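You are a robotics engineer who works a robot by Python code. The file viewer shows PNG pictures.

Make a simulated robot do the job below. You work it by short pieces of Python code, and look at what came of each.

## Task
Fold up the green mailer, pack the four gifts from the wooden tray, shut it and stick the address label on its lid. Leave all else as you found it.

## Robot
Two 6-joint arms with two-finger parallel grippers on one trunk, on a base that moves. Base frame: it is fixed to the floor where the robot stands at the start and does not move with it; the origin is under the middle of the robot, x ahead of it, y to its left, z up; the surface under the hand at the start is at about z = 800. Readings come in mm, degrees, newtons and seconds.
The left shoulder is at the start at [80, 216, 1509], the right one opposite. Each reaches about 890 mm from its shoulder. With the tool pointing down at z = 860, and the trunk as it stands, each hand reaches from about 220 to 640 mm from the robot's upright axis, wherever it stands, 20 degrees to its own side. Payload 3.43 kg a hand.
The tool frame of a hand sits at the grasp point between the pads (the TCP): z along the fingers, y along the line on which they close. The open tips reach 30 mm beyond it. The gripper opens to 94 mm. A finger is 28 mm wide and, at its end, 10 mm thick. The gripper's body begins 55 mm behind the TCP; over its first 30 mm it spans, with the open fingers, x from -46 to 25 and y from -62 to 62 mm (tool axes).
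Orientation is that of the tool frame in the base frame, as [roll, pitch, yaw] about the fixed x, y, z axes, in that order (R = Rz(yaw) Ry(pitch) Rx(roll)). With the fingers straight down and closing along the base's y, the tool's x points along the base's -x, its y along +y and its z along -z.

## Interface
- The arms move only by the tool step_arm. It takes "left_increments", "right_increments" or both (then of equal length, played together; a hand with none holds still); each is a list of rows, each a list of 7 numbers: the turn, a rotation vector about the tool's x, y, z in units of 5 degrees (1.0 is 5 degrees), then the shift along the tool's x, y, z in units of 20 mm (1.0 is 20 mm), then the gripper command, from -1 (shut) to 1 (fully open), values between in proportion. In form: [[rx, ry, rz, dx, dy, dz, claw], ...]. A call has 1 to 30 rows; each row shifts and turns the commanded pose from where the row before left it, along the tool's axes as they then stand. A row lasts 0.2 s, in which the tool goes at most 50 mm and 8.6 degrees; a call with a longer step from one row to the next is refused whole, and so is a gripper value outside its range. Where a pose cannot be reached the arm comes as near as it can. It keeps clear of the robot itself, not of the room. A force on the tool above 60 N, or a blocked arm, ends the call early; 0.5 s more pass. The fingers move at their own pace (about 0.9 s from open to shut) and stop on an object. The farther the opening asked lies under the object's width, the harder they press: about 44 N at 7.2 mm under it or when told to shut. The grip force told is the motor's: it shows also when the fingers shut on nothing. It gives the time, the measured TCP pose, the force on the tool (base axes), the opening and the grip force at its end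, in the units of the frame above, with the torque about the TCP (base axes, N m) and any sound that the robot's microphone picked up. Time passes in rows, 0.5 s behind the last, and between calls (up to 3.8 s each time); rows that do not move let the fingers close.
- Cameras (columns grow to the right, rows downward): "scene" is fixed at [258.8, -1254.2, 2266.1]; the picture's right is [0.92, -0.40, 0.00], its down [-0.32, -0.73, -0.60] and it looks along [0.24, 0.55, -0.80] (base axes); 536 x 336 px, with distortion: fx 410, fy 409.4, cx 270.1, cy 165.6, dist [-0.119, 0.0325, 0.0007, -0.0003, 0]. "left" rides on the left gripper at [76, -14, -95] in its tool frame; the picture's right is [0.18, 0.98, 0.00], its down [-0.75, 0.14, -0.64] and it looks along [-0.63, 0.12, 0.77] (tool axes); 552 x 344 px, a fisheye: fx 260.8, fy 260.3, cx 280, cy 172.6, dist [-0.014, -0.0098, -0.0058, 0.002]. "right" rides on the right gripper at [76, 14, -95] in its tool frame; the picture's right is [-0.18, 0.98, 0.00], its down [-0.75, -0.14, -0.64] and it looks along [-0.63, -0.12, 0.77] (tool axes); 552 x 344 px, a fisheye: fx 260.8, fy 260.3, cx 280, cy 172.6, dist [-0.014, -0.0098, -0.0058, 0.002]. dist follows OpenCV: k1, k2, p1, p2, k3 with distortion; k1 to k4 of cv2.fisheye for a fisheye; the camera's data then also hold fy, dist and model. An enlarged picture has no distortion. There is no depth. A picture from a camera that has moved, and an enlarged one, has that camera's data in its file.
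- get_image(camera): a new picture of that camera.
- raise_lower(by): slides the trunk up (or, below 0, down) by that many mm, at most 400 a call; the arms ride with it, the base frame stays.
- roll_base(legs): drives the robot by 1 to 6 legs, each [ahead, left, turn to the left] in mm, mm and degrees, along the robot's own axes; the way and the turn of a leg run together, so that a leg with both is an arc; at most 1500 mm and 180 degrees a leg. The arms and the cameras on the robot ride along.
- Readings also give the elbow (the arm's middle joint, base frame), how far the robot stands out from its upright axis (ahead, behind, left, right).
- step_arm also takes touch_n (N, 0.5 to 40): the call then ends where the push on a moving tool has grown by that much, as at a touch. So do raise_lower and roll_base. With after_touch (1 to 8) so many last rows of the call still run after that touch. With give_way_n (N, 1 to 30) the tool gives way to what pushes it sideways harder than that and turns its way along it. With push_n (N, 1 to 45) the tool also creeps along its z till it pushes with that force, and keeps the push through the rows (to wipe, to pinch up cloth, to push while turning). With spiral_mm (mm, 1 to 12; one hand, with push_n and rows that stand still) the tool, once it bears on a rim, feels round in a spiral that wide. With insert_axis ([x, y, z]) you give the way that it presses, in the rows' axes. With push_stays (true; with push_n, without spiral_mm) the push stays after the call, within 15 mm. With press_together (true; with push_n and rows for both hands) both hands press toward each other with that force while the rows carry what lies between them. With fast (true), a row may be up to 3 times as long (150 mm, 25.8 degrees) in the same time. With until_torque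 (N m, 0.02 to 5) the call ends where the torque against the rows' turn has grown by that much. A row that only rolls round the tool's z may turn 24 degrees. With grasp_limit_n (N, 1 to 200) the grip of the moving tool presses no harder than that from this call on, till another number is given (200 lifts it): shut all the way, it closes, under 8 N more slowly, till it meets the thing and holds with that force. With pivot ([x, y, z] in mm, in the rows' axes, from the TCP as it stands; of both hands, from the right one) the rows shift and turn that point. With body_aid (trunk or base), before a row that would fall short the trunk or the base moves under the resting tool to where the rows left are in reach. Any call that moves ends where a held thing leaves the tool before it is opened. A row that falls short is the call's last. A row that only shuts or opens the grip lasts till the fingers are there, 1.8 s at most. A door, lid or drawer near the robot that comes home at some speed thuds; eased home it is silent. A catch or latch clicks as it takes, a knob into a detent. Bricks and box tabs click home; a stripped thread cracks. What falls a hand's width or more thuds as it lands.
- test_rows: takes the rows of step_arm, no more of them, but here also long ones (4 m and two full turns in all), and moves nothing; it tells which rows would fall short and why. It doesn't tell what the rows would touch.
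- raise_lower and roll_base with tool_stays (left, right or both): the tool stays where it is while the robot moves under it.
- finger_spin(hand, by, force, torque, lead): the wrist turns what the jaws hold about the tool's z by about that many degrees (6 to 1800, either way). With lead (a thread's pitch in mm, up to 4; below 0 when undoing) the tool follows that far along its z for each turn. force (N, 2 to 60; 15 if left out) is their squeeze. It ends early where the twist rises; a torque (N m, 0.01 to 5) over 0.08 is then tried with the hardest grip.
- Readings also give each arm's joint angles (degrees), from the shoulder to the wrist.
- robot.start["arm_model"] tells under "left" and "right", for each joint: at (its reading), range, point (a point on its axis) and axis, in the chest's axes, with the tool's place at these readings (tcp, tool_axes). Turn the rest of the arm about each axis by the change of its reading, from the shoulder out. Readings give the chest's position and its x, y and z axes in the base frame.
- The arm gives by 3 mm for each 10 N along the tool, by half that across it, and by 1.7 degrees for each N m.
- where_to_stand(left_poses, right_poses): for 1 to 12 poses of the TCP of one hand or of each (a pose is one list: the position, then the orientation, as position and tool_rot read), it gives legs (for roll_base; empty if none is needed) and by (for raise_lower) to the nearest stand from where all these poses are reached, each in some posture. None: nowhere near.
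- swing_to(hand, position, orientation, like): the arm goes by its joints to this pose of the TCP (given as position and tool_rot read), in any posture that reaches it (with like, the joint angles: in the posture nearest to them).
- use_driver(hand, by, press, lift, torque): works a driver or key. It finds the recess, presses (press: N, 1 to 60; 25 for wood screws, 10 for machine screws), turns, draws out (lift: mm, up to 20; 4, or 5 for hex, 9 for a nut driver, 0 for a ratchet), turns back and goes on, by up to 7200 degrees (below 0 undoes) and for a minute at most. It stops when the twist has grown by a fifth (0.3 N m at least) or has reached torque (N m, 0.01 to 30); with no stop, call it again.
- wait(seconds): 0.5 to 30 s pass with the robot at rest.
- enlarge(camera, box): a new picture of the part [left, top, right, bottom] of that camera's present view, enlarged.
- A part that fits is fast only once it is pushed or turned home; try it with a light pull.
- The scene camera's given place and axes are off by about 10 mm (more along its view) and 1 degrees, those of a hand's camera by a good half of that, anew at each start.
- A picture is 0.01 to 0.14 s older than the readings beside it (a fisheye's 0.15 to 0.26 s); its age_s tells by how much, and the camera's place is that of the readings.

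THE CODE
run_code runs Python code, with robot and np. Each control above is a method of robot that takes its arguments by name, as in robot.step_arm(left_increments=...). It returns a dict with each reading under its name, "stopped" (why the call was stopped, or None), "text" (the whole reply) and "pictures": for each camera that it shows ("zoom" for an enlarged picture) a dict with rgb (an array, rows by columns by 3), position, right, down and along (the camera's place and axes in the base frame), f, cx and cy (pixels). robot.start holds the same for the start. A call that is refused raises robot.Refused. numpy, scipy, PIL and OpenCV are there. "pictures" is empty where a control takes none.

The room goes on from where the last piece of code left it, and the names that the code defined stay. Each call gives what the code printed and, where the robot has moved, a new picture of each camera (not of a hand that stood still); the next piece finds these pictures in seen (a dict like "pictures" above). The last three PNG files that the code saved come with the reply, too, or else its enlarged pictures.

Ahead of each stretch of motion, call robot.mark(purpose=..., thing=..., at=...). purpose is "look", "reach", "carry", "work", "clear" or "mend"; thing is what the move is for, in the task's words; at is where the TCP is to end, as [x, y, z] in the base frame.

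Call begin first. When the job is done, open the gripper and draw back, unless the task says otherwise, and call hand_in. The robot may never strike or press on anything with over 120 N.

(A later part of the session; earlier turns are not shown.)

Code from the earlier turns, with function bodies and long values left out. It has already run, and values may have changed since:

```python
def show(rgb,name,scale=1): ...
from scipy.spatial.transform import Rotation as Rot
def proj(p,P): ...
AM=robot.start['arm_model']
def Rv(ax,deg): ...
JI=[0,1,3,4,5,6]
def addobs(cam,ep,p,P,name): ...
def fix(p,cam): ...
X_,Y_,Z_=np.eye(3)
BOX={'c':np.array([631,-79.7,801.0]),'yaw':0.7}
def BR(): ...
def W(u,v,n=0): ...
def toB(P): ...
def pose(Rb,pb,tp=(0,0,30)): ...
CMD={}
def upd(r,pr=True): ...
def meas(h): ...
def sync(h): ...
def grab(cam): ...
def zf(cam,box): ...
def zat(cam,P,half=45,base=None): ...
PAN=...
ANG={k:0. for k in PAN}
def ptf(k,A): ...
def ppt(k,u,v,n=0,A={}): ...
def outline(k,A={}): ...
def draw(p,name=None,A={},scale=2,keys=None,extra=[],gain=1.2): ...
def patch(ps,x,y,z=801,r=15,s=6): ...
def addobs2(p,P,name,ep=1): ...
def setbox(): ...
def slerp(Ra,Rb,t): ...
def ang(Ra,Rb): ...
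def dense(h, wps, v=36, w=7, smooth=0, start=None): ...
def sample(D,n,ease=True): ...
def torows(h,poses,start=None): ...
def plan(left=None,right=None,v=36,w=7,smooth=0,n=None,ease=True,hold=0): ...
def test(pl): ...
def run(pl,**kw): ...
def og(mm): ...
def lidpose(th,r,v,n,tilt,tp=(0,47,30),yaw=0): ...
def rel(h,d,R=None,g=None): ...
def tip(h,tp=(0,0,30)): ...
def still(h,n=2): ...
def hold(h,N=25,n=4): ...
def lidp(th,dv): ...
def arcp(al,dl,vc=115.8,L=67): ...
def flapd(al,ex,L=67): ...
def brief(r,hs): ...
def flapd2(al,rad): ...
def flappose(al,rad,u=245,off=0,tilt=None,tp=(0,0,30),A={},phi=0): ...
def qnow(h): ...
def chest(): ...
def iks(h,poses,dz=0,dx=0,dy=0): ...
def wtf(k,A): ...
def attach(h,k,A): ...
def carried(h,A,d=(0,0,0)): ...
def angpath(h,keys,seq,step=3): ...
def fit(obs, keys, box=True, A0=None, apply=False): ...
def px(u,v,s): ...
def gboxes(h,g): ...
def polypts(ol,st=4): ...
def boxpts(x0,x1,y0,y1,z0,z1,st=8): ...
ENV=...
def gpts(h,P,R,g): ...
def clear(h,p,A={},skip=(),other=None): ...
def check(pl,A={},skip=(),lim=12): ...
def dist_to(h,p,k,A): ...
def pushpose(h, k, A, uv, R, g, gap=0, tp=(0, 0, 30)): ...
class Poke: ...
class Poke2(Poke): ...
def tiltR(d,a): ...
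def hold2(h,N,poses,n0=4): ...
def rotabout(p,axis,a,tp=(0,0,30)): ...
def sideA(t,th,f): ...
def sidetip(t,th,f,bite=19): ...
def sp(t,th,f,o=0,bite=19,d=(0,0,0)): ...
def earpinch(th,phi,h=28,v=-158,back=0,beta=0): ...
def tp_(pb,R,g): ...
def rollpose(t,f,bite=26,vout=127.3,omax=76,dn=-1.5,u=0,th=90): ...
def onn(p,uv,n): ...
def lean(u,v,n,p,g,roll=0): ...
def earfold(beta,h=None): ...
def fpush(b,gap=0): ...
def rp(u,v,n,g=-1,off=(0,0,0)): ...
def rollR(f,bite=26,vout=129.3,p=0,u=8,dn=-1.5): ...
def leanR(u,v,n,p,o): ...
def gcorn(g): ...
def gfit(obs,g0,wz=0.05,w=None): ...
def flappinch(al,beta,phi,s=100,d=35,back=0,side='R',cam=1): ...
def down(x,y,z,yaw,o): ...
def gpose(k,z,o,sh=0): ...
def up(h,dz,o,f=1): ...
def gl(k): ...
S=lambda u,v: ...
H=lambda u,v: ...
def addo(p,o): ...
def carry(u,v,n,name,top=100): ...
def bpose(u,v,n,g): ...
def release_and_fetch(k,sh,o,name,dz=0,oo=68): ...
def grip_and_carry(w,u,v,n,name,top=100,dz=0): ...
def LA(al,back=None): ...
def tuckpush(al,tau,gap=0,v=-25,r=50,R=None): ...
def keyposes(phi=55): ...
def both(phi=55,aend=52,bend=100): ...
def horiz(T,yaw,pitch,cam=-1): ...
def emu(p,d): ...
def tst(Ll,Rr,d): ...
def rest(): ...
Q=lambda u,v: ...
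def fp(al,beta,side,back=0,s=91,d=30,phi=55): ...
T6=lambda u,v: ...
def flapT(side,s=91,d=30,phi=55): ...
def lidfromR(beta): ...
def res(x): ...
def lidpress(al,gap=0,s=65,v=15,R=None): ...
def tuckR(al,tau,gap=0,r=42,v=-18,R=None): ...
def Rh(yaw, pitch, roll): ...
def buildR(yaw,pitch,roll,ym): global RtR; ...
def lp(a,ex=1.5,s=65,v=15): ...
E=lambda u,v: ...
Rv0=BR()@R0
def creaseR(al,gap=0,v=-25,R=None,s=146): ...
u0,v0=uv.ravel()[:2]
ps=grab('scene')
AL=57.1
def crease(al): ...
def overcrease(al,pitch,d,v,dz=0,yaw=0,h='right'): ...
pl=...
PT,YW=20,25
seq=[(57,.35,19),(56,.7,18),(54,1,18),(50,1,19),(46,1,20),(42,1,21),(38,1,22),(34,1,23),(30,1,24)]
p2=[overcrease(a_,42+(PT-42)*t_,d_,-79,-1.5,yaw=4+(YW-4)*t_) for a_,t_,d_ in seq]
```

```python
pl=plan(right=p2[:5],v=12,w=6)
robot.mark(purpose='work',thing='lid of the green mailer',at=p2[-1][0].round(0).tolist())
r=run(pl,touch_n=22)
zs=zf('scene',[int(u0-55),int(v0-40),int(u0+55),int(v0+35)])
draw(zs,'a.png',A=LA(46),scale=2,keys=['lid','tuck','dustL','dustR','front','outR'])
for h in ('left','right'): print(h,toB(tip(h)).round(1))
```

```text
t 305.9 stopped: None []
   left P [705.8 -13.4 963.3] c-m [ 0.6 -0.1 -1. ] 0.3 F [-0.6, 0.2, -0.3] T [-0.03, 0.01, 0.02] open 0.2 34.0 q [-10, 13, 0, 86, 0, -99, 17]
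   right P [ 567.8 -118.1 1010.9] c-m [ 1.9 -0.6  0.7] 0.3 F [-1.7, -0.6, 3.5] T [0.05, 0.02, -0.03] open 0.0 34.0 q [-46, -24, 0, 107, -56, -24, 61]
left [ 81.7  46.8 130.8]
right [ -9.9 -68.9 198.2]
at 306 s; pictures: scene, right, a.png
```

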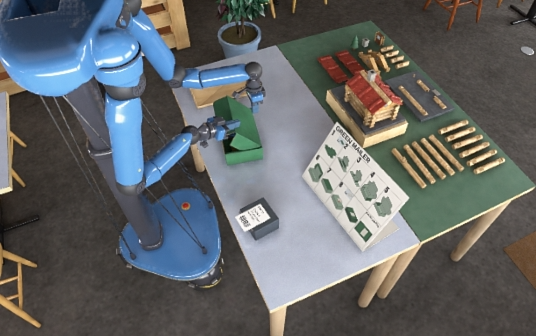

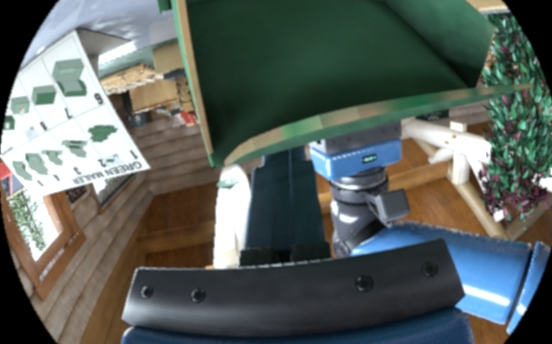

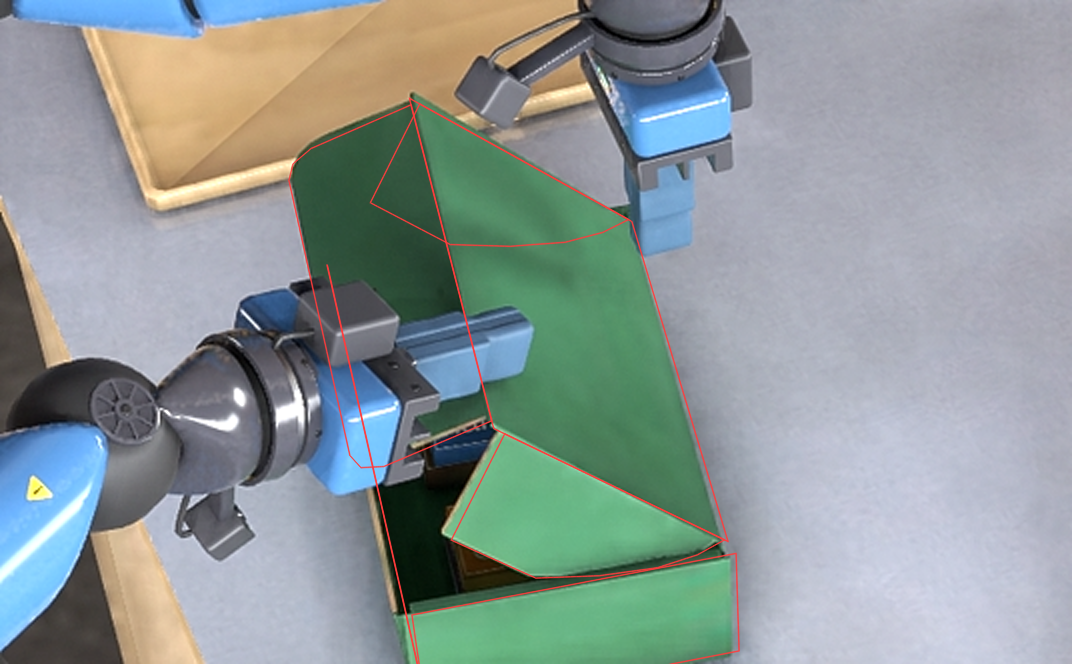

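```python
obs=[(zs,px(730,558,2),'outR',(81,-201.6,-1.3)),(zs,px(733,655,2),'outR',(81,-123.75,-1.3)),(zs,px(404,616,2),'outR',(-81,-201.6,-1.3)),
(zs,px(443,533,2),'dustR',(282.3,-181.9,-1.3)),(zs,px(497,432,2),'dustR',(307.1,-114.3,-1.3)),
(zs,px(723,541,2),'lid',(156.6,-114.3,-1.3)),(zs,px(413,93,2),'lid',(314.1,114.3,-1.3)),(zs,px(630,207,2),'back',(156.555,122,-1.3))]
A=fit(obs,['lid','back','dustR'],A0=LA(47),apply=True); BK=A['back']; AL=180-A['back']-A['lid']; print(AL)
ANG['dustL']=ANG['dustR']=89
print(toB(tip('right')).round(1))
VR=toB(tip('right'))[1]-10
p2=[overcrease(a_,20,d_,VR,-1.5,yaw=25) for a_,d_ in [(43,21),(39,22),(35,23),(30,24)]]
print([toB(p[0]+p[1]@[0,0,30]).round(0).tolist() for p in p2])
RL=Rv(Z_,-3)@Rv0
pL_=[lidpress(30,gap=g_,s=s_,v=30,R=RL) for g_,s_ in [(28,66),(10,68),(-0,70)]]
print([toB(p[0]+p[1]@[0,0,30]).round(0).tolist() for p in pL_])
a=plan(right=p2,v=9)['right']; n=len(a); print(n)
l=plan(left=pL_,n=n+2,smooth=20)['left']
pl={'right':a+[a[-1]]*2,'left':l}
alf=lambda i: LA(np.interp(toB(pl['right'][i][0]+pl['right'][i][1]@[0,0,30])[2],[163,198],[30,46.5]))
check(pl,A=alf,lim=25); test(pl)
print([clear('left',p,alf(i),other=pl['right'][i])[0] for i,p in enumerate(l)])
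```

```text
box [615.7 -43.7 802.5] -11.03 angles {'lid': 42.7, 'back': 90.8, 'dustR': 90.4} res [0.8 0.5 0.8 0.2 0.9 0.2 0.6 2.1]
46.4974751754231
[ -7.3 -70.  198.2]
[[-13.0, -69.0, 193.0], [-20.0, -69.0, 184.0], [-26.0, -68.0, 175.0], [-32.0, -68.0, 163.0]]
[[41.0, 30.0, 142.0], [30.0, 30.0, 128.0], [23.0, 30.0, 119.0]]
8
right 10 rows; near: {'lid': (-3.8, 'tip', 1), 'tuck': (-3.5, 'tip', 1), 'dustR': (17.3, 'finger', 0)}
left 10 rows; near: {'lid': (-0.3, 'tip', 9)}
10 rows: every row is in reach
[(24.7, 'lid', 'tip'), (22.7, 'lid', 'tip'), (21.9, 'lid', 'tip'), (21.6, 'lid', 'tip'), (21.3, 'lid', 'tip'), (19.7, 'lid', 'tip'), (15.1, 'lid', 'tip'), (8.4, 'lid', 'tip'), (2.3, 'lid', 'tip'), (-0.3, 'lid', 'tip')]
at 306 s; pictures: scene
```

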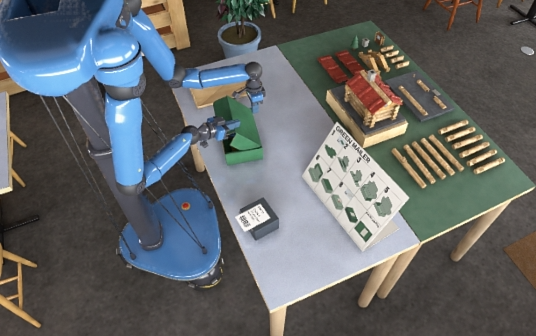

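```python
robot.mark(purpose='work',thing='lid of the green mailer',at=p2[-1][0].round(0).tolist())
r=run(pl,touch_n=22)
zs=zf('scene',[int(u0-55),int(v0-35),int(u0+55),int(v0+40)])
draw(zs,'a.png',A=LA(30),scale=2,keys=['lid','tuck','dustL','dustR','front','outR'])
for h in ('left','right'): print(h,toB(tip(h)).round(1))
```

```text
t 309.3 stopped: None []
   left P [642.9 -17.3 949. ] c-m [ 0.7 -1.3  2.5] 0.3 F [0.5, -0.4, 0.9] T [-0.03, -0.01, -0.01] open 0.2 33.9 q [-15, 4, 0, 95, 0, -99, 16]
   right P [ 541.6 -111.1  975.9] c-m [ 2.1 -0.4  0.3] 0.2 F [-0.6, -0.1, 2.3] T [0.0, 0.02, 0.01] open 0.0 33.6 q [-53, -25, 0, 101, -73, -28, 81]
left [ 21.7  31.3 116.5]
right [-34.4 -68.1 163.2]
at 309 s; pictures: scene, right, left, a.png
```

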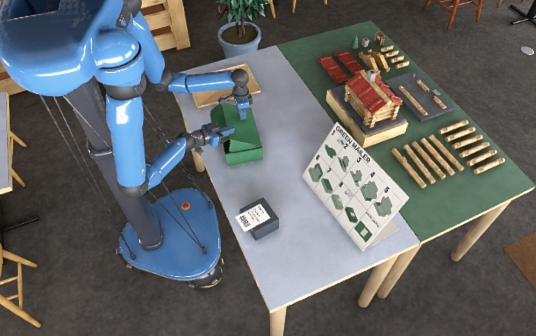

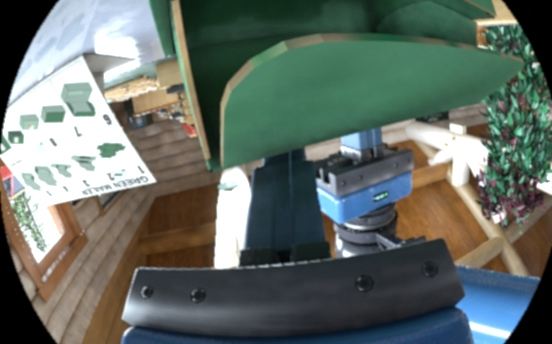

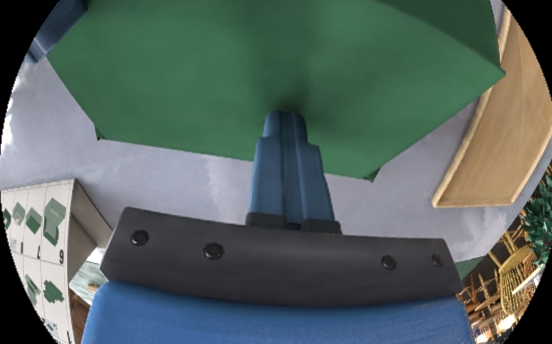

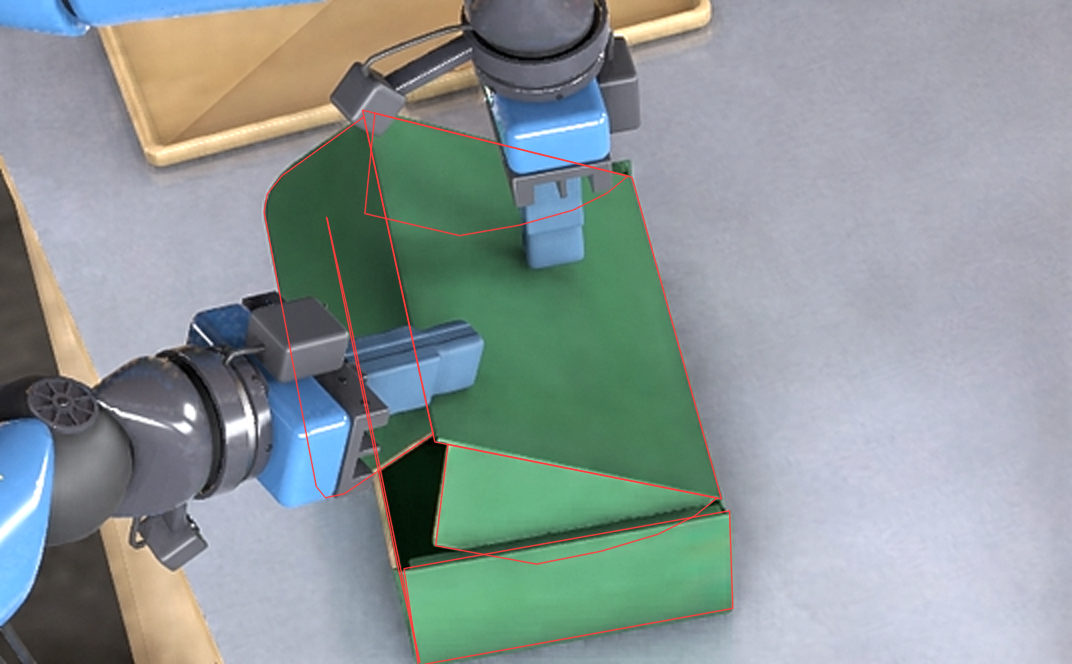

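```python
AL=30.3; ANG.update(LA(AL))
def hh(l,a): return [clear('left',p,skip=tuple(PAN)+tuple(ENV),other=q)[0][0] for p,q in zip(l,a)]
for vl,vr,yw,pt in [(-10,-25,20,56),(-15,-30,20,55),(0,-15,20,58),(-15,-30,25,50),(-25,-35,20,55)]:
    Rt=Rh(yw,pt,0)
    wa=[overcrease(30,32,20,-76,-1,yaw=25),overcrease(30,42,13,-68,-1,yaw=24),tuckR(30,64,3,r=14,v=-48,R=Rh(yw+2,pt-6,0)),tuckR(30,66,1,r=36,v=vr,R=Rt)]
    wb=[tuckR(a_,t_,0,r=38,v=vr,R=Rt) for a_,t_ in [(30,78),(30,92),(30,105),(26,105),(22.5,105)]]
    L1=lidpress(30,s=70,v=vl,R=RL); L2=lidpress(22.5,s=70,v=vl,R=RL)
    print(vl,vr,yw,pt,'hand-hand',hh([L1]*7+[L2]*2,wa+wb),'front',clear('right',wb[-1],LA(22.5),skip=('tuck','lid'))[:2])
    test(plan(right=wa+wb,v=20,w=7))
```

```text
-10 -25 20 56 hand-hand [28.9, 14.2, 19.4, 16.8, 15.5, 13.1, 12.1, 11.8, 19.2] front [(18.1, 'front', 'tip'), (36.9, 'hand', 'cam2')]
11 rows: every row is in reach
-15 -30 20 55 hand-hand [24.3, 9.2, 19.1, 18.5, 17.1, 15.0, 13.6, 13.8, 21.6] front [(18.3, 'front', 'tip'), (40.7, 'hand', 'cam2')]
11 rows: every row is in reach
0 -15 20 58 hand-hand [34.5, 23.5, 19.6, 13.7, 12.5, 10.5, 9.3, 9.2, 16.3] front [(19.1, 'front', 'tip'), (31.0, 'hand', 'cam2')]
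11 rows: every row is in reach
-15 -30 25 50 hand-hand [24.3, 9.2, 28.3, 26.0, 23.0, 20.8, 19.0, 19.6, 27.8] front [(16.0, 'front', 'tip'), (49.3, 'hand', 'cam2')]
11 rows: every row is in reach
-25 -35 20 55 hand-hand [15.7, 0.2, 15.5, 18.4, 16.8, 14.8, 13.5, 13.6, 21.3] front [(18.2, 'front', 'tip'), (42.7, 'hand', 'cam2')]
11 rows: every row is in reach
at 309 s; pictures: scene
```

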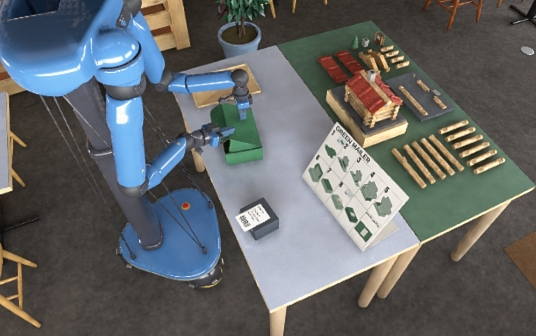

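```python
vl,vr=0,-15; Rt=Rh(25,52,0)
wa=[overcrease(30,30,20,-76,-1,yaw=25),overcrease(30,38,13,-70,-1,yaw=25),tuckR(30.5,64,4,r=14,v=-45,R=Rh(25,46,0)),tuckR(30.5,65,2,r=36,v=vr,R=Rt)]
wb=[tuckR(a_,t_,0,r=38,v=vr,R=Rt) for a_,t_ in [(30,78),(30,92),(30,105),(26,105),(22.5,105)]]
a=plan(right=wa,v=18,w=5.5,smooth=8)['right']; n=len(a)
Lh=lidpress(30,s=70,v=vl,R=RL)
l=plan(left=[addo(lidpress(30,s=70,v=22,R=RL),np.array([0,0,2.5])),addo(lidpress(30,s=70,v=6,R=RL),np.array([0,0,2.5])),Lh],n=3,ease=False)['left']
l=l+[l[-1]]*(n-3)
pl={'right':a,'left':l}
print(n,[toB(p[0]+p[1]@[0,0,30]).round(0).tolist() for p in a]); print(hh(l,a),hh([Lh]*5,wb))
test({'right':a+plan(right=wa+wb,v=20)['right'][-5:]})
assert min(hh(l,a))>10
robot.mark(purpose='reach',thing='tuck flap of the green mailer',at=wa[-1][0].round(0).tolist())
r=run(pl)
zs=zf('scene',[int(u0-55),int(v0-35),int(u0+55),int(v0+40)])
draw(zs,'a.png',A=LA(30),scale=2,keys=['lid','tuck','dustR','front','outR'])
for h in ('left','right'): print(h,toB(tip(h)).round(1))
```

```text
10 [[-33.0, -67.0, 163.0], [-34.0, -66.0, 163.0], [-36.0, -65.0, 163.0], [-39.0, -63.0, 164.0], [-50.0, -57.0, 163.0], [-64.0, -50.0, 161.0], [-77.0, -42.0, 157.0], [-83.0, -30.0, 151.0], [-89.0, -20.0, 146.0], [-92.0, -15.0, 143.0]]
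[47.8, 43.6, 35.9, 32.5, 26.6, 26.4, 28.9, 25.4, 22.7, 22.8] [20.0, 18.0, 16.3, 26.0, 34.4]
15 rows: every row is in reach
t 311.6 stopped: None []
   left P [638.7 -46.7 951.2] c-m [-0.8 -1.3  0.3] 0.3 F [-1.0, -0.5, 0.4] T [-0.02, -0.04, 0.0] open 0.2 34.1 q [-19, 5, 0, 94, 0, -99, 20]
   right P [503.6 -47.5 969.5] c-m [1.6 1.9 0. ] 0.4 F [-0.3, -1.0, -0.4] T [-0.02, -0.03, 0.0] open 0.0 34.5 q [-62, -16, 0, 110, -25, -65, 42]
left [ 23.1   1.6 118.7]
right [-92.5 -17.2 143.5]
at 312 s; pictures: scene, right, left, a.png
```

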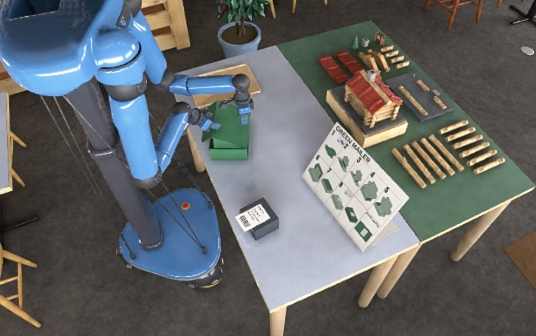

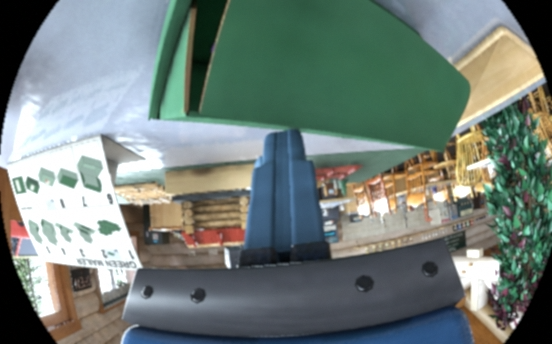

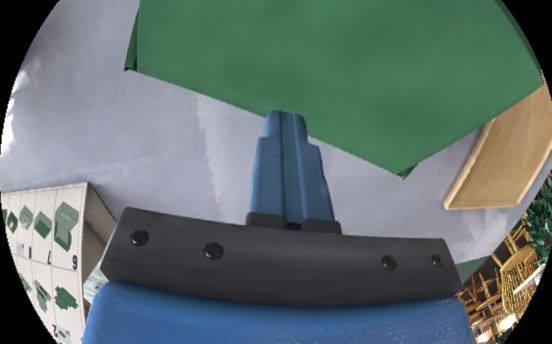

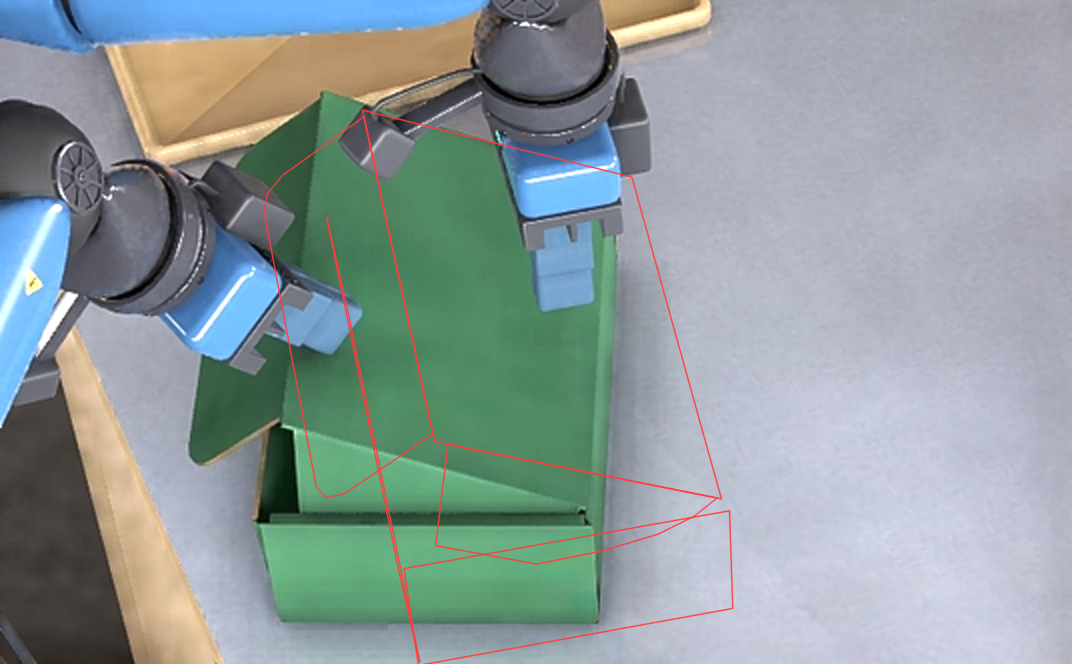

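```python
pR=grab('right'); pL=grab('left')
obs=[(zs,px(590,524,2),'outR',(81,-201.6,-1.3)),(zs,px(597,622,2),'outR',(81,-123.75,-1.3)),(zs,px(258,524,2),'outR',(-81,-201.6,-1.3)),(zs,px(280,621,2),'outR',(-81,-123.75,-1.3)),
(zs,px(283,425,2),'lid',(314.1,-114.3,-1.3)),(zs,px(584,507,2),'lid',(156.6,-114.3,-1.3)),(zs,px(323,91,2),'lid',(314.1,114.3,-1.3)),
(zs,px(202,463,2),'tuck',(369.8,-109.3,-1.3))]
A=fit(obs,['lid','back','tuck'],A0=LA(24),apply=True); BK=A['back']; AL=180-A['back']-A['lid']; print(AL)
draw(zs,'a.png',scale=2,keys=['lid','tuck','dustR','front','outR'])
draw(pR,'b.png',scale=2,keys=['lid','tuck','dustR','front','outR'],gain=1.4)
draw(pL,'c.png',scale=2,keys=['lid','tuck','back'],gain=1.4)
for h in ('left','right'): print(h,toB(tip(h)).round(1),clear(h,meas(h)+(-1,))[:3])
print([W(u,v,0).round(0) for u in (-81,81) for v in (-124,124)])
```

```text
box [582.9 -13.8 802.5] -24.3 angles {'lid': 66.1, 'back': 90.4, 'tuck': 64.2} res [0.5 0.1 0.9 0.5 1.6 2.1 0.8 0.8]
23.509498682423015
left [ 64.4  -6.9 118.7] [(23.5, 'lid', 'tip'), (25.4, 'hand', 'cam'), (40.8, 'back', 'tip')]
right [-43.9 -51.7 143.5] [(-2.7, 'lid', 'tip'), (0.9, 'tuck', 'tip'), (25.4, 'hand', 'cam2')]
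[array([458., -93., 802.]), array([560., 133., 802.]), array([ 606., -160.,  802.]), array([708.,  66., 802.])]
at 312 s; pictures: a.png, b.png, c.png
```

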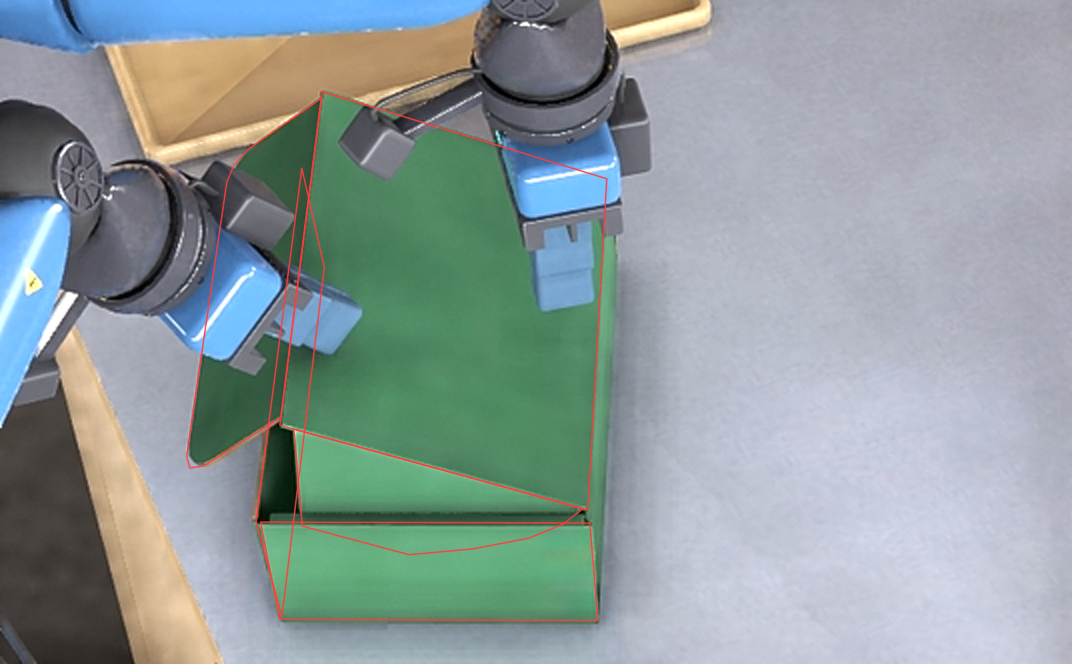

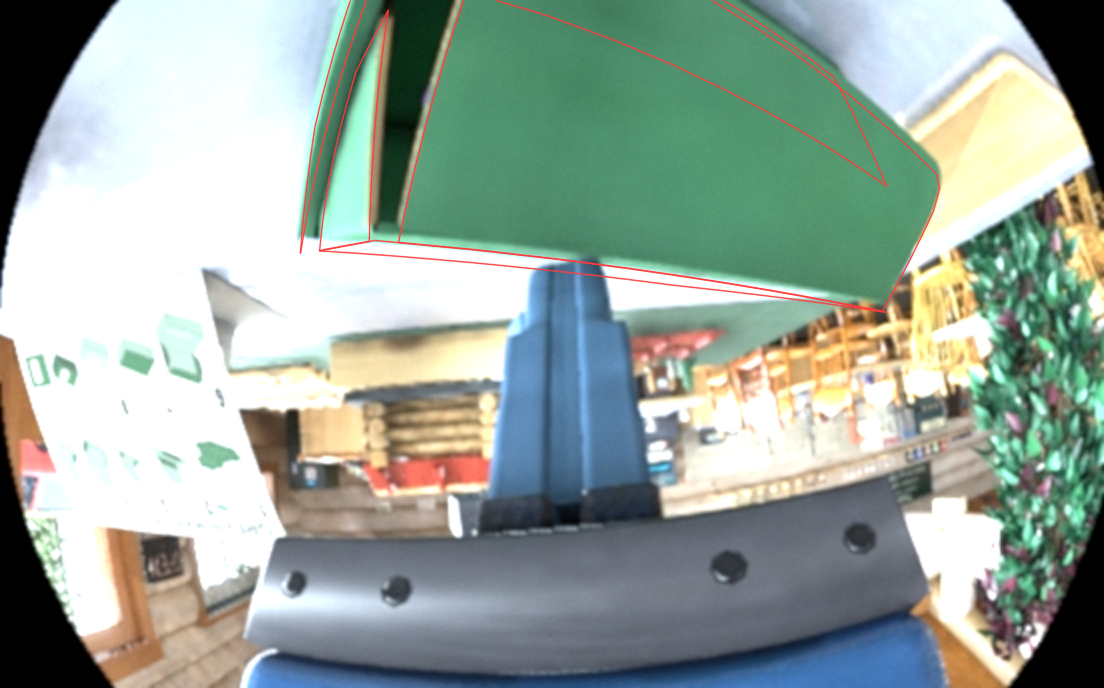

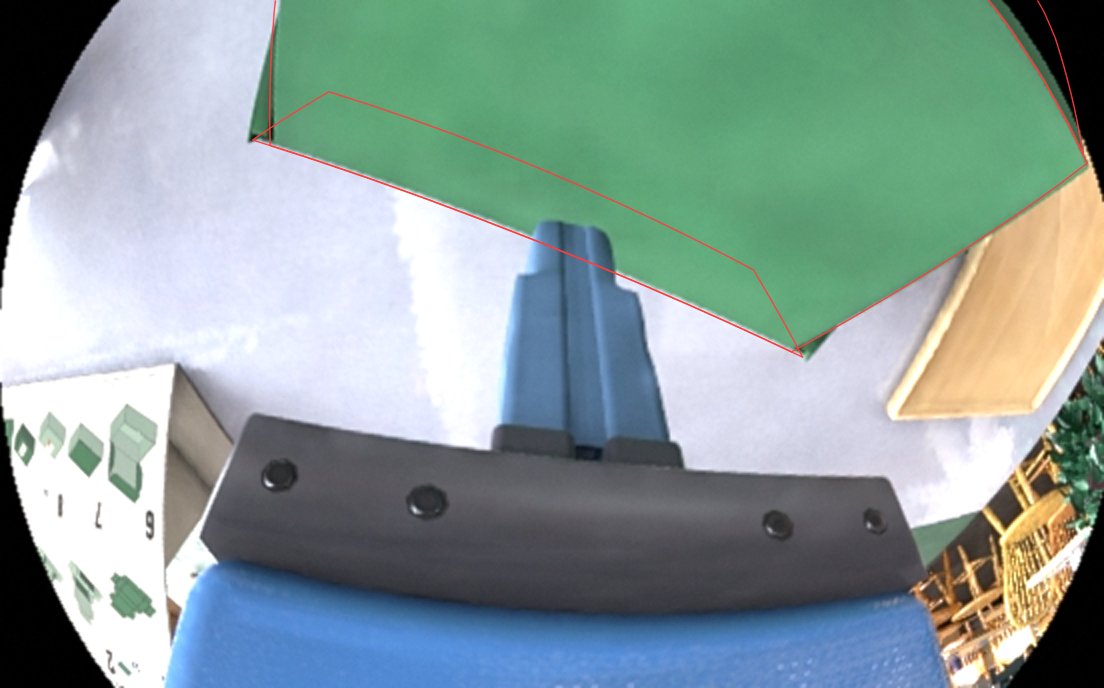

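```python
print([AM['left']['range'][i] for i in JI])
yb=BOX['yaw']
RS=Rv(Z_,yb)@np.diag([-1.,1,-1])
def arcmove(h,a0,a1,extra=0):
    P,R=CMD[h]; H0=ppt('lid',156.555,0,0); ax=Rv(Z_,BOX['yaw'])[:,1]
    C=P+R@[14,0,30]; C2=H0+Rot.from_rotvec(ax*np.radians(a1-a0)).apply(C-H0)
    return (P+C2-C,R,-1)
wa=[arcmove('right',AL,a_) for a_ in (27,30,33)]
wl=[tp_((100,-22,112),slerp(CMD['left'][1],RS,.6),og(50)),tp_((107,-30,85),RS,og(70)),tp_((105,-30,62),RS,og(70)),tp_((97.5,-30,58),RS,og(70))]
l=plan(left=wl,v=20,smooth=10)['left']; n=len(l)
a=plan(right=wa,n=n)['right']
pl={'left':l,'right':a}
print(n,[toB(p[0]+p[1]@[0,0,30]).round(0).tolist() for p in a]); check(pl,A=lambda i:LA(AL+(33-AL)*i/(n-1)),lim=30); test(pl); print(hh(l,a))
# reach of the tuck stage from here
for yw,pt,vr in [(38,52,-35),(30,58,-35),(38,58,-35),(25,65,-40),(38,52,-50)]:
    Rt=Rh(yw,pt,0)
    wb=[tuckR(a_,t_,g_,r=38,v=vr,R=Rt) for a_,t_,g_ in [(28,64,12),(28,64,0),(28,80,0),(30,92,0),(30,105,0),(22.5,105,0),(22.5,95,15)]]
    print(yw,pt,vr); test(plan(right=wa+wb,v=20))
```

```text
[[-107.0, 107.0], [-66.0, 124.0], [2.0, 147.0], [-164.0, 164.0], [-115.0, 115.0], [-172.0, 172.0]]
7 [[-42.0, -49.0, 145.0], [-41.0, -49.0, 149.0], [-39.0, -49.0, 153.0], [-37.0, -49.0, 156.0], [-35.0, -49.0, 160.0], [-33.0, -49.0, 163.0], [-32.0, -49.0, 164.0]]
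left 7 rows; near: {'lid': (2.0, 'tip', 6), 'hand': (11.3, 'cam', 6), 'back': (1.3, 'tip', 6)}
right 7 rows; near: {'lid': (-3.1, 'tip', 6), 'tuck': (-0.6, 'tip', 6), 'hand': (11.5, 'tip', 6)}
7 rows: every row is in reach
[27.6, 37.8, 45.9, 38.7, 29.9, 18.3, 11.3]
38 52 -35
11 rows: right hand would fall short: row 3, 4, 5, 6, 11 (row 3: the arm would meet the robot's body; short by 10.0 mm and 0.0 degrees; no clear posture reaches the last pose from here; it does with the base -71.0 mm ahead and 71.0 to the left; it does with the tool turned by [11.0, 25.0, 13.0] degrees about the base axes; with body_aid the robot looks for a place from which the rows are in reach)
30 58 -35
11 rows: right hand would fall short: row 3, 4, 5, 6 (row 3: the arm would meet the robot's body; short by 10.0 mm and 1.0 degrees; no clear posture reaches the last pose from here; it does with the base -71.0 mm ahead and 71.0 to the left; it does with the tool turned by [16.0, 23.0, 11.0] degrees about the base axes; with body_aid the robot looks for a place from which the rows are in reach)
38 58 -35
11 rows: right hand would fall short: row 3, 4, 5, 6, 11 (row 3: the arm would meet the robot's body; short by 7.0 mm and 1.0 degrees; no clear posture reaches the last pose from here; it does with the base -71.0 mm ahead and 71.0 to the left; it does with the tool turned by [12.0, 25.0, 11.0] degrees about the base axes; with body_aid the robot looks for a place from which the rows are in reach)
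25 65 -40
11 rows: right hand would fall short: row 3, 4, 5, 6 (row 3: the arm would meet the robot's body; short by 8.0 mm and 2.0 degrees; no clear posture reaches the last pose from here; it does with the base -71.0 mm ahead and 71.0 to the left; it does with the tool turned by [19.0, 21.0, 9.0] degrees about the base axes; with body_aid the robot looks for a place from which the rows are in reach)
38 52 -50
11 rows: right hand would fall short: row 3, 4, 5, 6, 11 (row 3: the arm would meet the robot's body; short by 10.0 mm and 0.0 degrees; no clear posture reaches the last pose from here; it does with the base -71.0 mm ahead and 71.0 to the left; it does with the tool turned by [11.0, 25.0, 13.0] degrees about the base axes; with body_aid the robot looks for a place from which the rows are in reach)
at 312 s; pictures: scene
```

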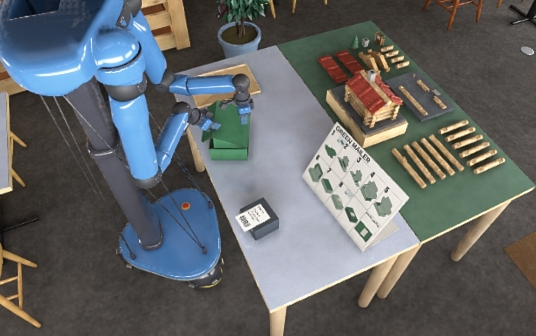

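```python
pl=plan(right=[arcmove('right',AL,a_) for a_ in (27,30,33,36)],v=12)
l=[CMD['left']+(-1,)]*len(pl['right']); print(hh(l,pl['right']))
robot.mark(purpose='mend',thing='lid of the green mailer',at=pl['right'][-1][0].round(0).tolist())
r=run(pl)
zs=zf('scene',[int(u0-62),int(v0-35),int(u0+48),int(v0+40)])
draw(zs,'a.png',scale=2,keys=['lid','tuck','dustR','front','outR'])
for h in ('left','right'): print(h,toB(tip(h)).round(1))
```

```text
[21.0, 17.4, 13.5, 10.3, 8.9]
t 312.9 stopped: None []
   left P [638.8 -46.7 951.2] c-m [-0.9 -1.3  0.3] 0.3 F [-0.6, 0.1, 0.3] T [-0.02, -0.01, -0.01] open 0.2 34.0 q [-19, 5, 0, 94, 0, -99, 20]
   right P [519.1 -53.9 996.4] c-m [0.4 1.8 0.2] 0.5 F [-0.2, 0.5, -0.4] T [-0.03, 0.01, 0.01] open 0.0 33.9 q [-59, -15, 0, 114, -22, -68, 36]
left [ 64.5  -6.9 118.7]
right [-27.1 -51.2 170.4]
at 313 s; pictures: scene, right, a.png
```

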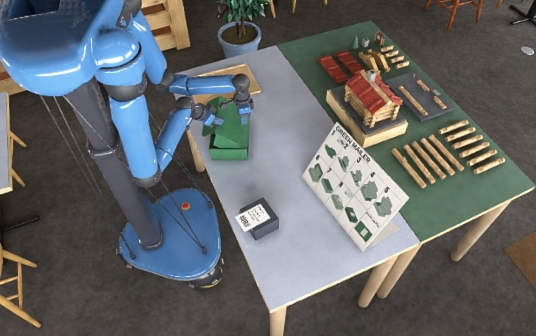

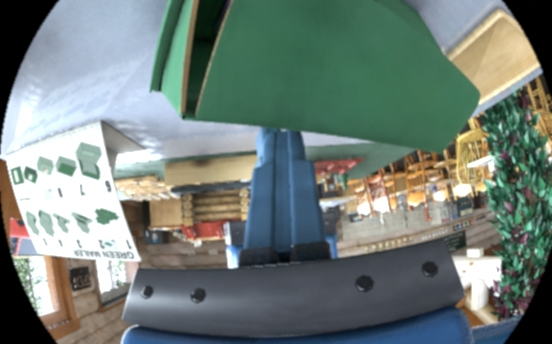

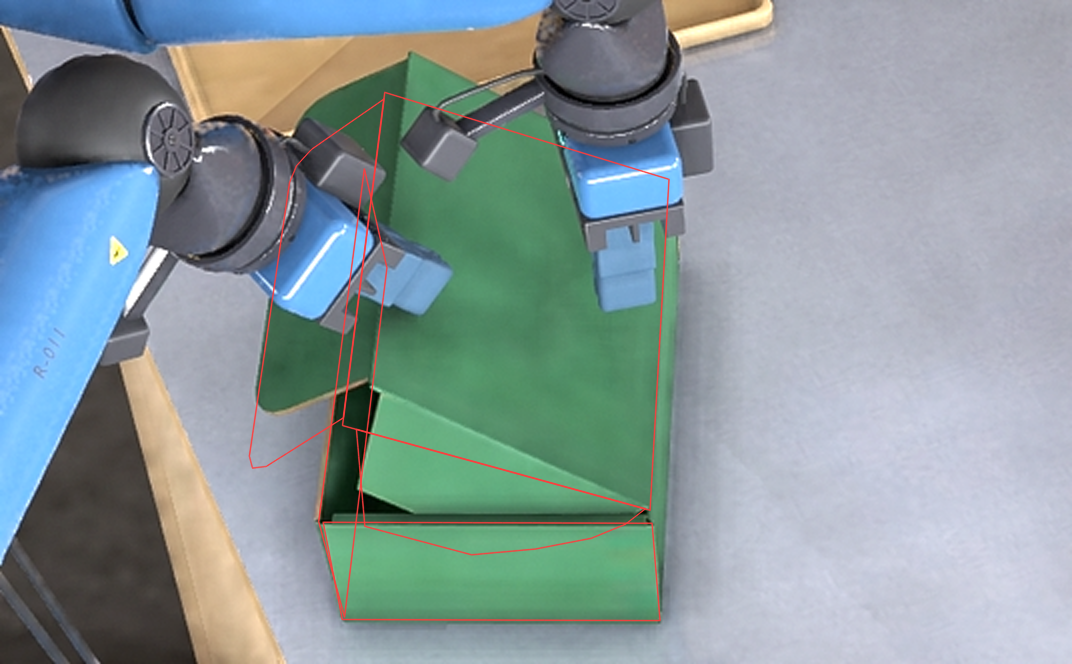

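```python
obs=[(zs,px(653,524,2),'outR',(81,-201.6,-1.3)),(zs,px(660,622,2),'outR',(81,-123.75,-1.3)),(zs,px(321,524,2),'outR',(-81,-201.6,-1.3)),(zs,px(343,621,2),'outR',(-81,-123.75,-1.3)),
(zs,px(371,385,2),'lid',(314.1,-114.3,-1.3)),(zs,px(647,507,2),'lid',(156.6,-114.3,-1.3)),(zs,px(411,51,2),'lid',(314.1,114.3,-1.3)),
(zs,px(270,412,2),'tuck',(369.8,-109.3,-1.3))]
A=fit(obs,['lid','back','tuck'],A0=LA(35),apply=True); BK=A['back']; AL=180-A['back']-A['lid']; print(AL)
print(clear('right',meas('right')+(-1,))[:3])
z2=zf('right',[215,85,345,185]); show(np.clip(z2['rgb']*1.3,0,255).astype(np.uint8),'b.png',2)
c=proj(ps,tip('right')).ravel(); z3=zf('scene',[int(c[0]-22),int(c[1]-15),int(c[0]+22),int(c[1]+15)]); show(z3['rgb'],'a.png',2)
```

```text
box [583.2 -13.9 802.5] -24.32 angles {'lid': 53.6, 'back': 91.0, 'tuck': 62.9} res [0.7 0.1 1.  0.4 1.1 1.5 0.8 0.3]
35.414082609421136
[(-2.1, 'lid', 'tip'), (0.8, 'tuck', 'tip'), (11.4, 'hand', 'cam2')]
at 313 s; pictures: b.png, a.png
```

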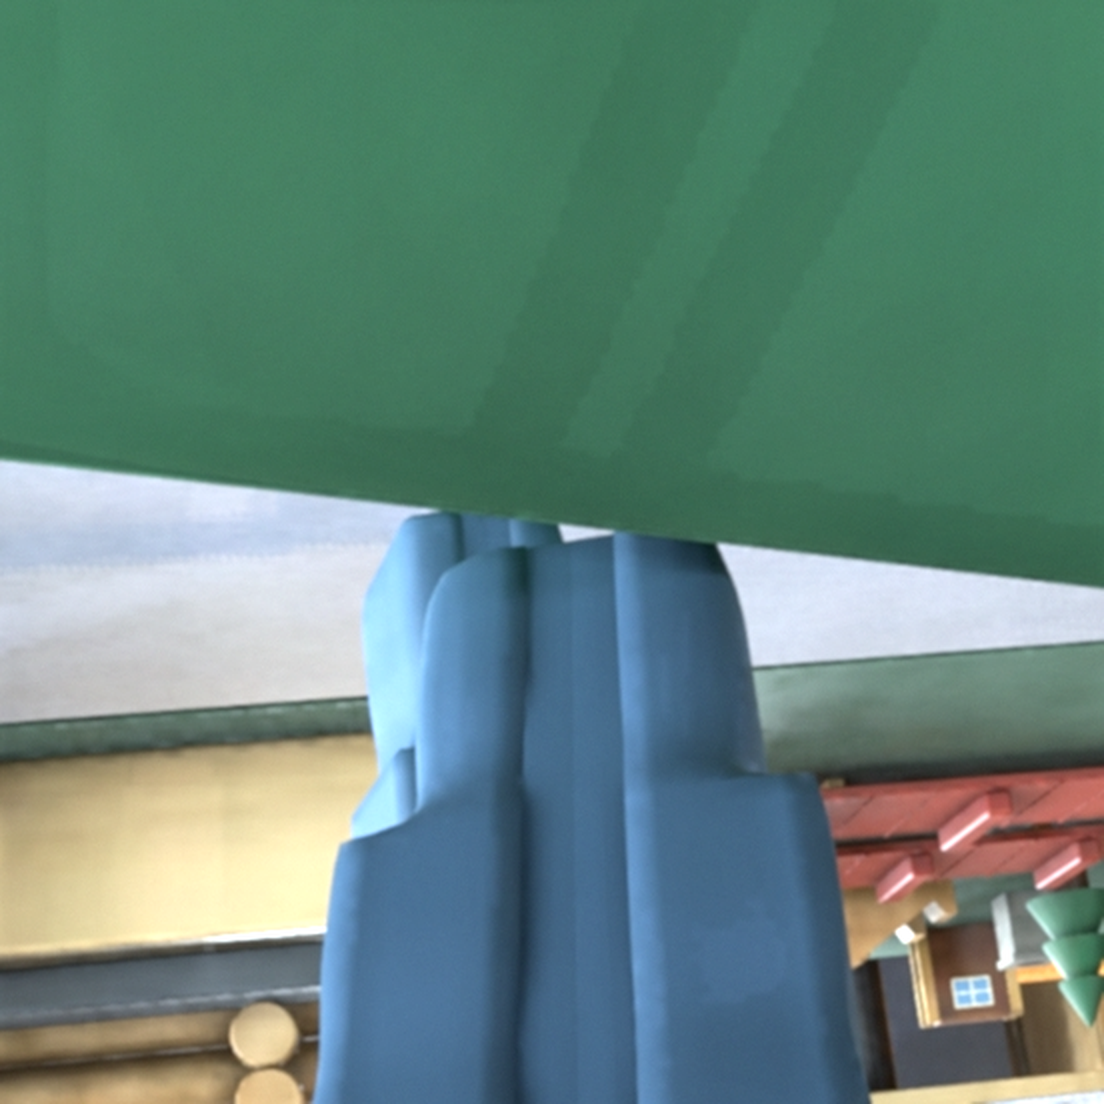

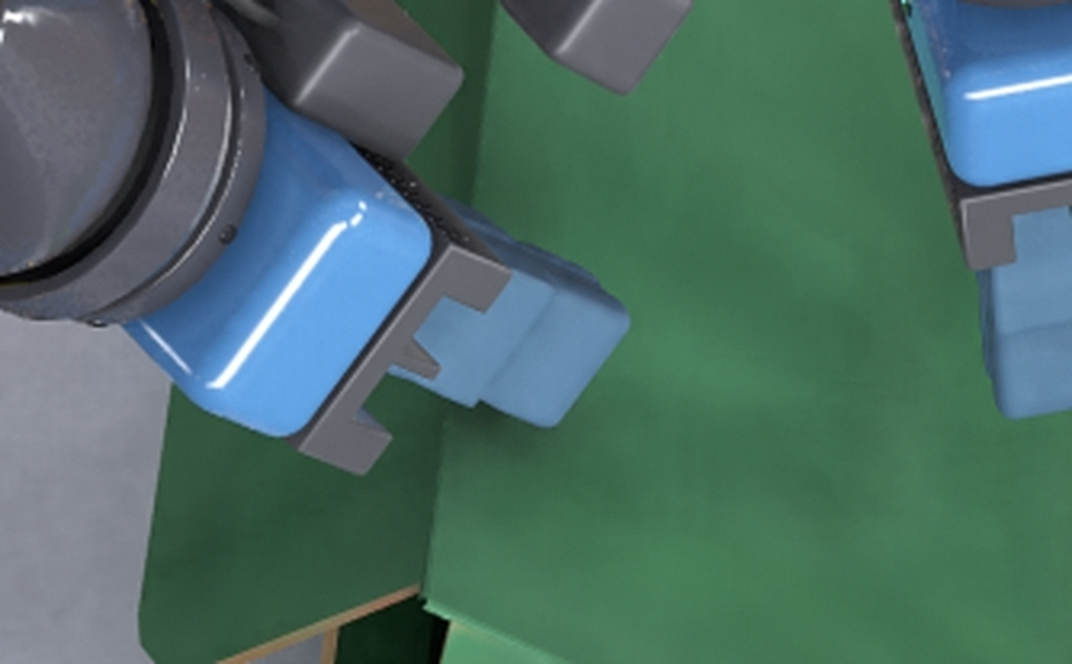

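```python
yb=BOX['yaw']
RS=Rv(Z_,yb)@Rv(Y_,8)@np.diag([-1.,1,-1]); print(RS[:,2])
VS=-35
wl=[tp_((98,-18,116),slerp(CMD['left'][1],RS,.6),og(45)),tp_((110,VS+5,95),RS,og(72)),tp_((105,VS,60),RS,og(72))]
STOP=tp_((95.5,VS,58),RS,og(72))
for a_ in (30,45,55): print(a_,clear('left',STOP,LA(a_))[:4])
wa=[arcmove('right',AL,a_) for a_ in (39,43,47)]; wa.append(addo(wa[-1],np.array([0,0,22.])))
l=plan(left=wl,v=22,smooth=10)['left']; n=len(l)
a=plan(right=wa,n=n,smooth=5)['right']; a=[CMD['right']+(-1,)]+a; l=l+[l[-1]]
pl={'left':l,'right':a}
print(n,[toB(p[0]+p[1]@[0,0,30]).round(0).tolist() for p in a]); check(pl,A=LA(47),lim=30); test(pl); print(hh(l,a))
hd=np.array([np.cos(np.radians(-10.3)),np.sin(np.radians(-10.3))]); lf=np.array([-hd[1],hd[0]])
for ah,le,tn in [(-80,40,0),(-100,60,0),(-110,30,0),(-90,80,-8)]:
    d=tuple(np.r_[ah*hd+le*lf,0,tn].round(0).tolist())
    for yw,pt in [(25,52),(15,55)]:
        Rt=Rh(yw,pt,0)
        wb=[tuckR(a_,t_,g_,r=38,v=VS,R=Rt) for a_,t_,g_ in [(45,63,12),(40,75,0),(32,88,0),(30,105,0),(22.5,105,0),(22.5,95,15)]]
        tst([STOP],wb,d)
```

```text
[-0.12681803  0.05732661 -0.99026807]
30 [(0.0, 'back', 'tip'), (3.4, 'lid', 'tip'), (22.5, 'hand', 'cam'), (30.1, 'dustR', 'finger')]
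45 [(0.0, 'back', 'tip'), (3.1, 'lid', 'tip'), (22.5, 'hand', 'cam'), (29.9, 'dustR', 'finger')]
55 [(0.0, 'back', 'tip'), (3.0, 'lid', 'tip'), (22.5, 'hand', 'cam'), (23.7, 'tuck', 'cam')]
7 [[-28.0, -49.0, 170.0], [-25.0, -49.0, 174.0], [-20.0, -49.0, 181.0], [-14.0, -49.0, 187.0], [-9.0, -49.0, 195.0], [-9.0, -49.0, 203.0], [-9.0, -49.0, 210.0], [-9.0, -49.0, 214.0]]
left 8 rows; near: {'lid': (8.6, 'tip', 0), 'hand': (15.6, 'cam', 5), 'back': (9.7, 'tip', 6)}
right 8 rows; near: {'tuck': (-6.8, 'finger', 0), 'lid': (-6.7, 'tip', 2), 'hand': (16.5, 'tip', 5)}
8 rows: right hand would fall short: row 6 (row 6: the arm would meet the other arm; short by 9.0 mm and 0.0 degrees; another posture of the arm reaches the last pose; with body_aid the robot looks for a place from which the rows are in reach)
[16.8, 31.9, 35.2, 29.3, 16.6, 15.6, 16.6, 17.0]
(-72.0, 54.0, 0.0, 0.0) ['every row is in reach']
(-72.0, 54.0, 0.0, 0.0) ['left hand would fall short: row 1 (row 1: the arm would meet the other arm; short by 93.0 mm and 11.0 degrees; another posture of the arm reaches the ', 'right hand would fall short: row 1, 6 (row 1: the arm would meet the other arm; short by 26.0 mm and 13.0 degrees; no clear posture reaches the last p']
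(-88.0, 77.0, 0.0, 0.0) ['left hand would fall short: row 1, 2, 3, 4, 5, 6 (row 1: the arm is stretched; short by 16.0 mm and 2.0 degrees; the last pose is in reach with the tr']
(-88.0, 77.0, 0.0, 0.0) ['left hand would fall short: row 1, 2, 3, 4, 5, 6 (row 1: the arm is stretched; short by 16.0 mm and 2.0 degrees; the last pose is in reach with the tr']
(-103.0, 49.0, 0.0, 0.0) ['left hand would fall short: row 1, 2, 3, 4, 5, 6 (row 1: the arm is stretched; short by 14.0 mm and 1.0 degrees; the last pose is in reach with the tr']
(-103.0, 49.0, 0.0, 0.0) ['left hand would fall short: row 1, 2, 3, 4, 5, 6 (row 1: the arm is stretched; short by 14.0 mm and 1.0 degrees; the last pose is in reach with the tr', 'right hand would fall short: row 1 (row 1: the arm would meet the other arm; short by 45.0 mm and 15.0 degrees; another posture of the arm reaches the']
(-74.0, 95.0, 0.0, -8.0) ['every row is in reach']
(-74.0, 95.0, 0.0, -8.0) ['right hand would fall short: row 1, 6 (row 1: the arm would meet the other arm; short by 19.0 mm and 6.0 degrees; no clear posture reaches the last po']
at 313 s; pictures: scene
```

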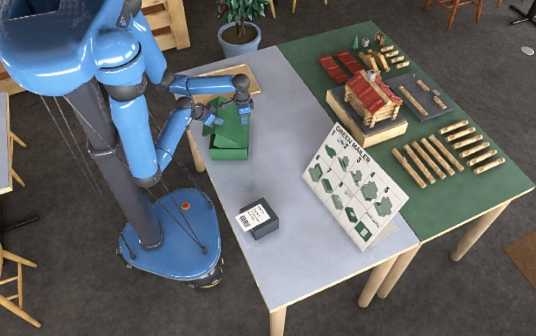

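```python
RS=Rv(Z_,yb)@Rv(Y_,4)@np.diag([-1.,1,-1]); VS=-40
STOP=tp_((95.5,VS,58),RS,og(72))
for a_ in (30,45,50): print(a_,clear('left',STOP,LA(a_))[:4])
wl=[tp_((95,-15,119),slerp(CMD['left'][1],RS,.6),og(45)),tp_((110,-25,112),RS,og(72))]
wa=[arcmove('right',AL,a_) for a_ in (39,43,47)]; wa.append(addo(wa[-1],np.array([0,0,20.])))
l=plan(left=wl,n=4,smooth=10)['left']
a=plan(right=wa,n=5,smooth=5)['right']; l=l+[l[-1]]
pl={'left':l,'right':a}
check(pl,A=LA(47),lim=30); test(pl); print(hh(l,a))
for ah,le,tn,dz in [(-80,40,0,0),(-80,40,0,-30),(-80,70,-8,0),(-90,60,-8,-20),(-70,60,0,0)]:
    d=tuple(np.r_[ah*hd+le*lf,dz,tn].round(0).tolist())
    for yw,pt in [(25,48),(30,40)]:
        Rt=Rh(yw,pt,0)
        wb=[tuckR(a_,t_,g_,r=38,v=VS,R=Rt) for a_,t_,g_ in [(47,63,20),(47,63,5),(40,75,0),(32,88,0),(30,105,0),(22.5,105,0),(22.5,95,25)]]
        tst([wl[-1],STOP,addo(STOP,np.array([10,-5,0]))],wb,d)
```

```text
30 [(0.0, 'back', 'tip'), (2.2, 'lid', 'tip'), (13.0, 'hand', 'cam'), (24.7, 'dustR', 'finger')]
45 [(0.0, 'back', 'tip'), (1.9, 'lid', 'tip'), (13.0, 'hand', 'cam'), (24.5, 'dustR', 'finger')]
50 [(0.0, 'back', 'tip'), (1.8, 'lid', 'tip'), (13.0, 'hand', 'cam'), (24.4, 'dustR', 'finger')]
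left 5 rows; near: {'lid': (10.2, 'tip', 0), 'hand': (13.8, 'cam', 4)}
right 5 rows; near: {'lid': (-6.8, 'tip', 1), 'tuck': (-6.4, 'tip', 1), 'hand': (14.2, 'cam2', 0)}
5 rows: every row is in reach
[14.2, 20.8, 16.4, 16.5, 13.8]
(-72.0, 54.0, 0.0, 0.0) ["right hand would fall short: row 7 (row 7: the arm would meet the robot's body; short by 18.0 mm and 0.0 degrees; no clear posture reaches the last po"]
(-72.0, 54.0, 0.0, 0.0) ["right hand would fall short: row 7 (row 7: the arm would meet the robot's body; short by 26.0 mm and 0.0 degrees; no clear posture reaches the last po"]
(-72.0, 54.0, -30.0, 0.0) ['left hand would fall short: row 2 (row 2: the arm would meet the other arm; short by 4.0 mm and 0.0 degrees; another posture of the arm reaches the la', "right hand would fall short: row 7 (row 7: the arm would meet the robot's body; short by 19.0 mm and 0.0 degrees; no clear posture reaches the last po"]
(-72.0, 54.0, -30.0, 0.0) ["right hand would fall short: row 7 (row 7: the arm would meet the robot's body; short by 26.0 mm and 0.0 degrees; no clear posture reaches the last po"]
(-66.0, 83.0, 0.0, -8.0) ["right hand would fall short: row 7 (row 7: the arm would meet the robot's body; short by 21.0 mm and 0.0 degrees; no clear posture reaches the last po"]
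(-66.0, 83.0, 0.0, -8.0) ["right hand would fall short: row 7 (row 7: the arm would meet the robot's body; short by 24.0 mm and 0.0 degrees; no clear posture reaches the last po"]
(-78.0, 75.0, -20.0, -8.0) ["right hand would fall short: row 7 (row 7: the arm would meet the robot's body; short by 18.0 mm and 0.0 degrees; no clear posture reaches the last po"]
(-78.0, 75.0, -20.0, -8.0) ["right hand would fall short: row 7 (row 7: the arm would meet the robot's body; short by 21.0 mm and 0.0 degrees; no clear posture reaches the last po"]
(-58.0, 72.0, 0.0, 0.0) ["right hand would fall short: row 7 (row 7: the arm would meet the robot's body; short by 18.0 mm and 0.0 degrees; no clear posture reaches the last po"]
(-58.0, 72.0, 0.0, 0.0) ["right hand would fall short: row 7 (row 7: the arm would meet the robot's body; short by 26.0 mm and 0.0 degrees; no clear posture reaches the last po"]
at 313 s; pictures: scene
```

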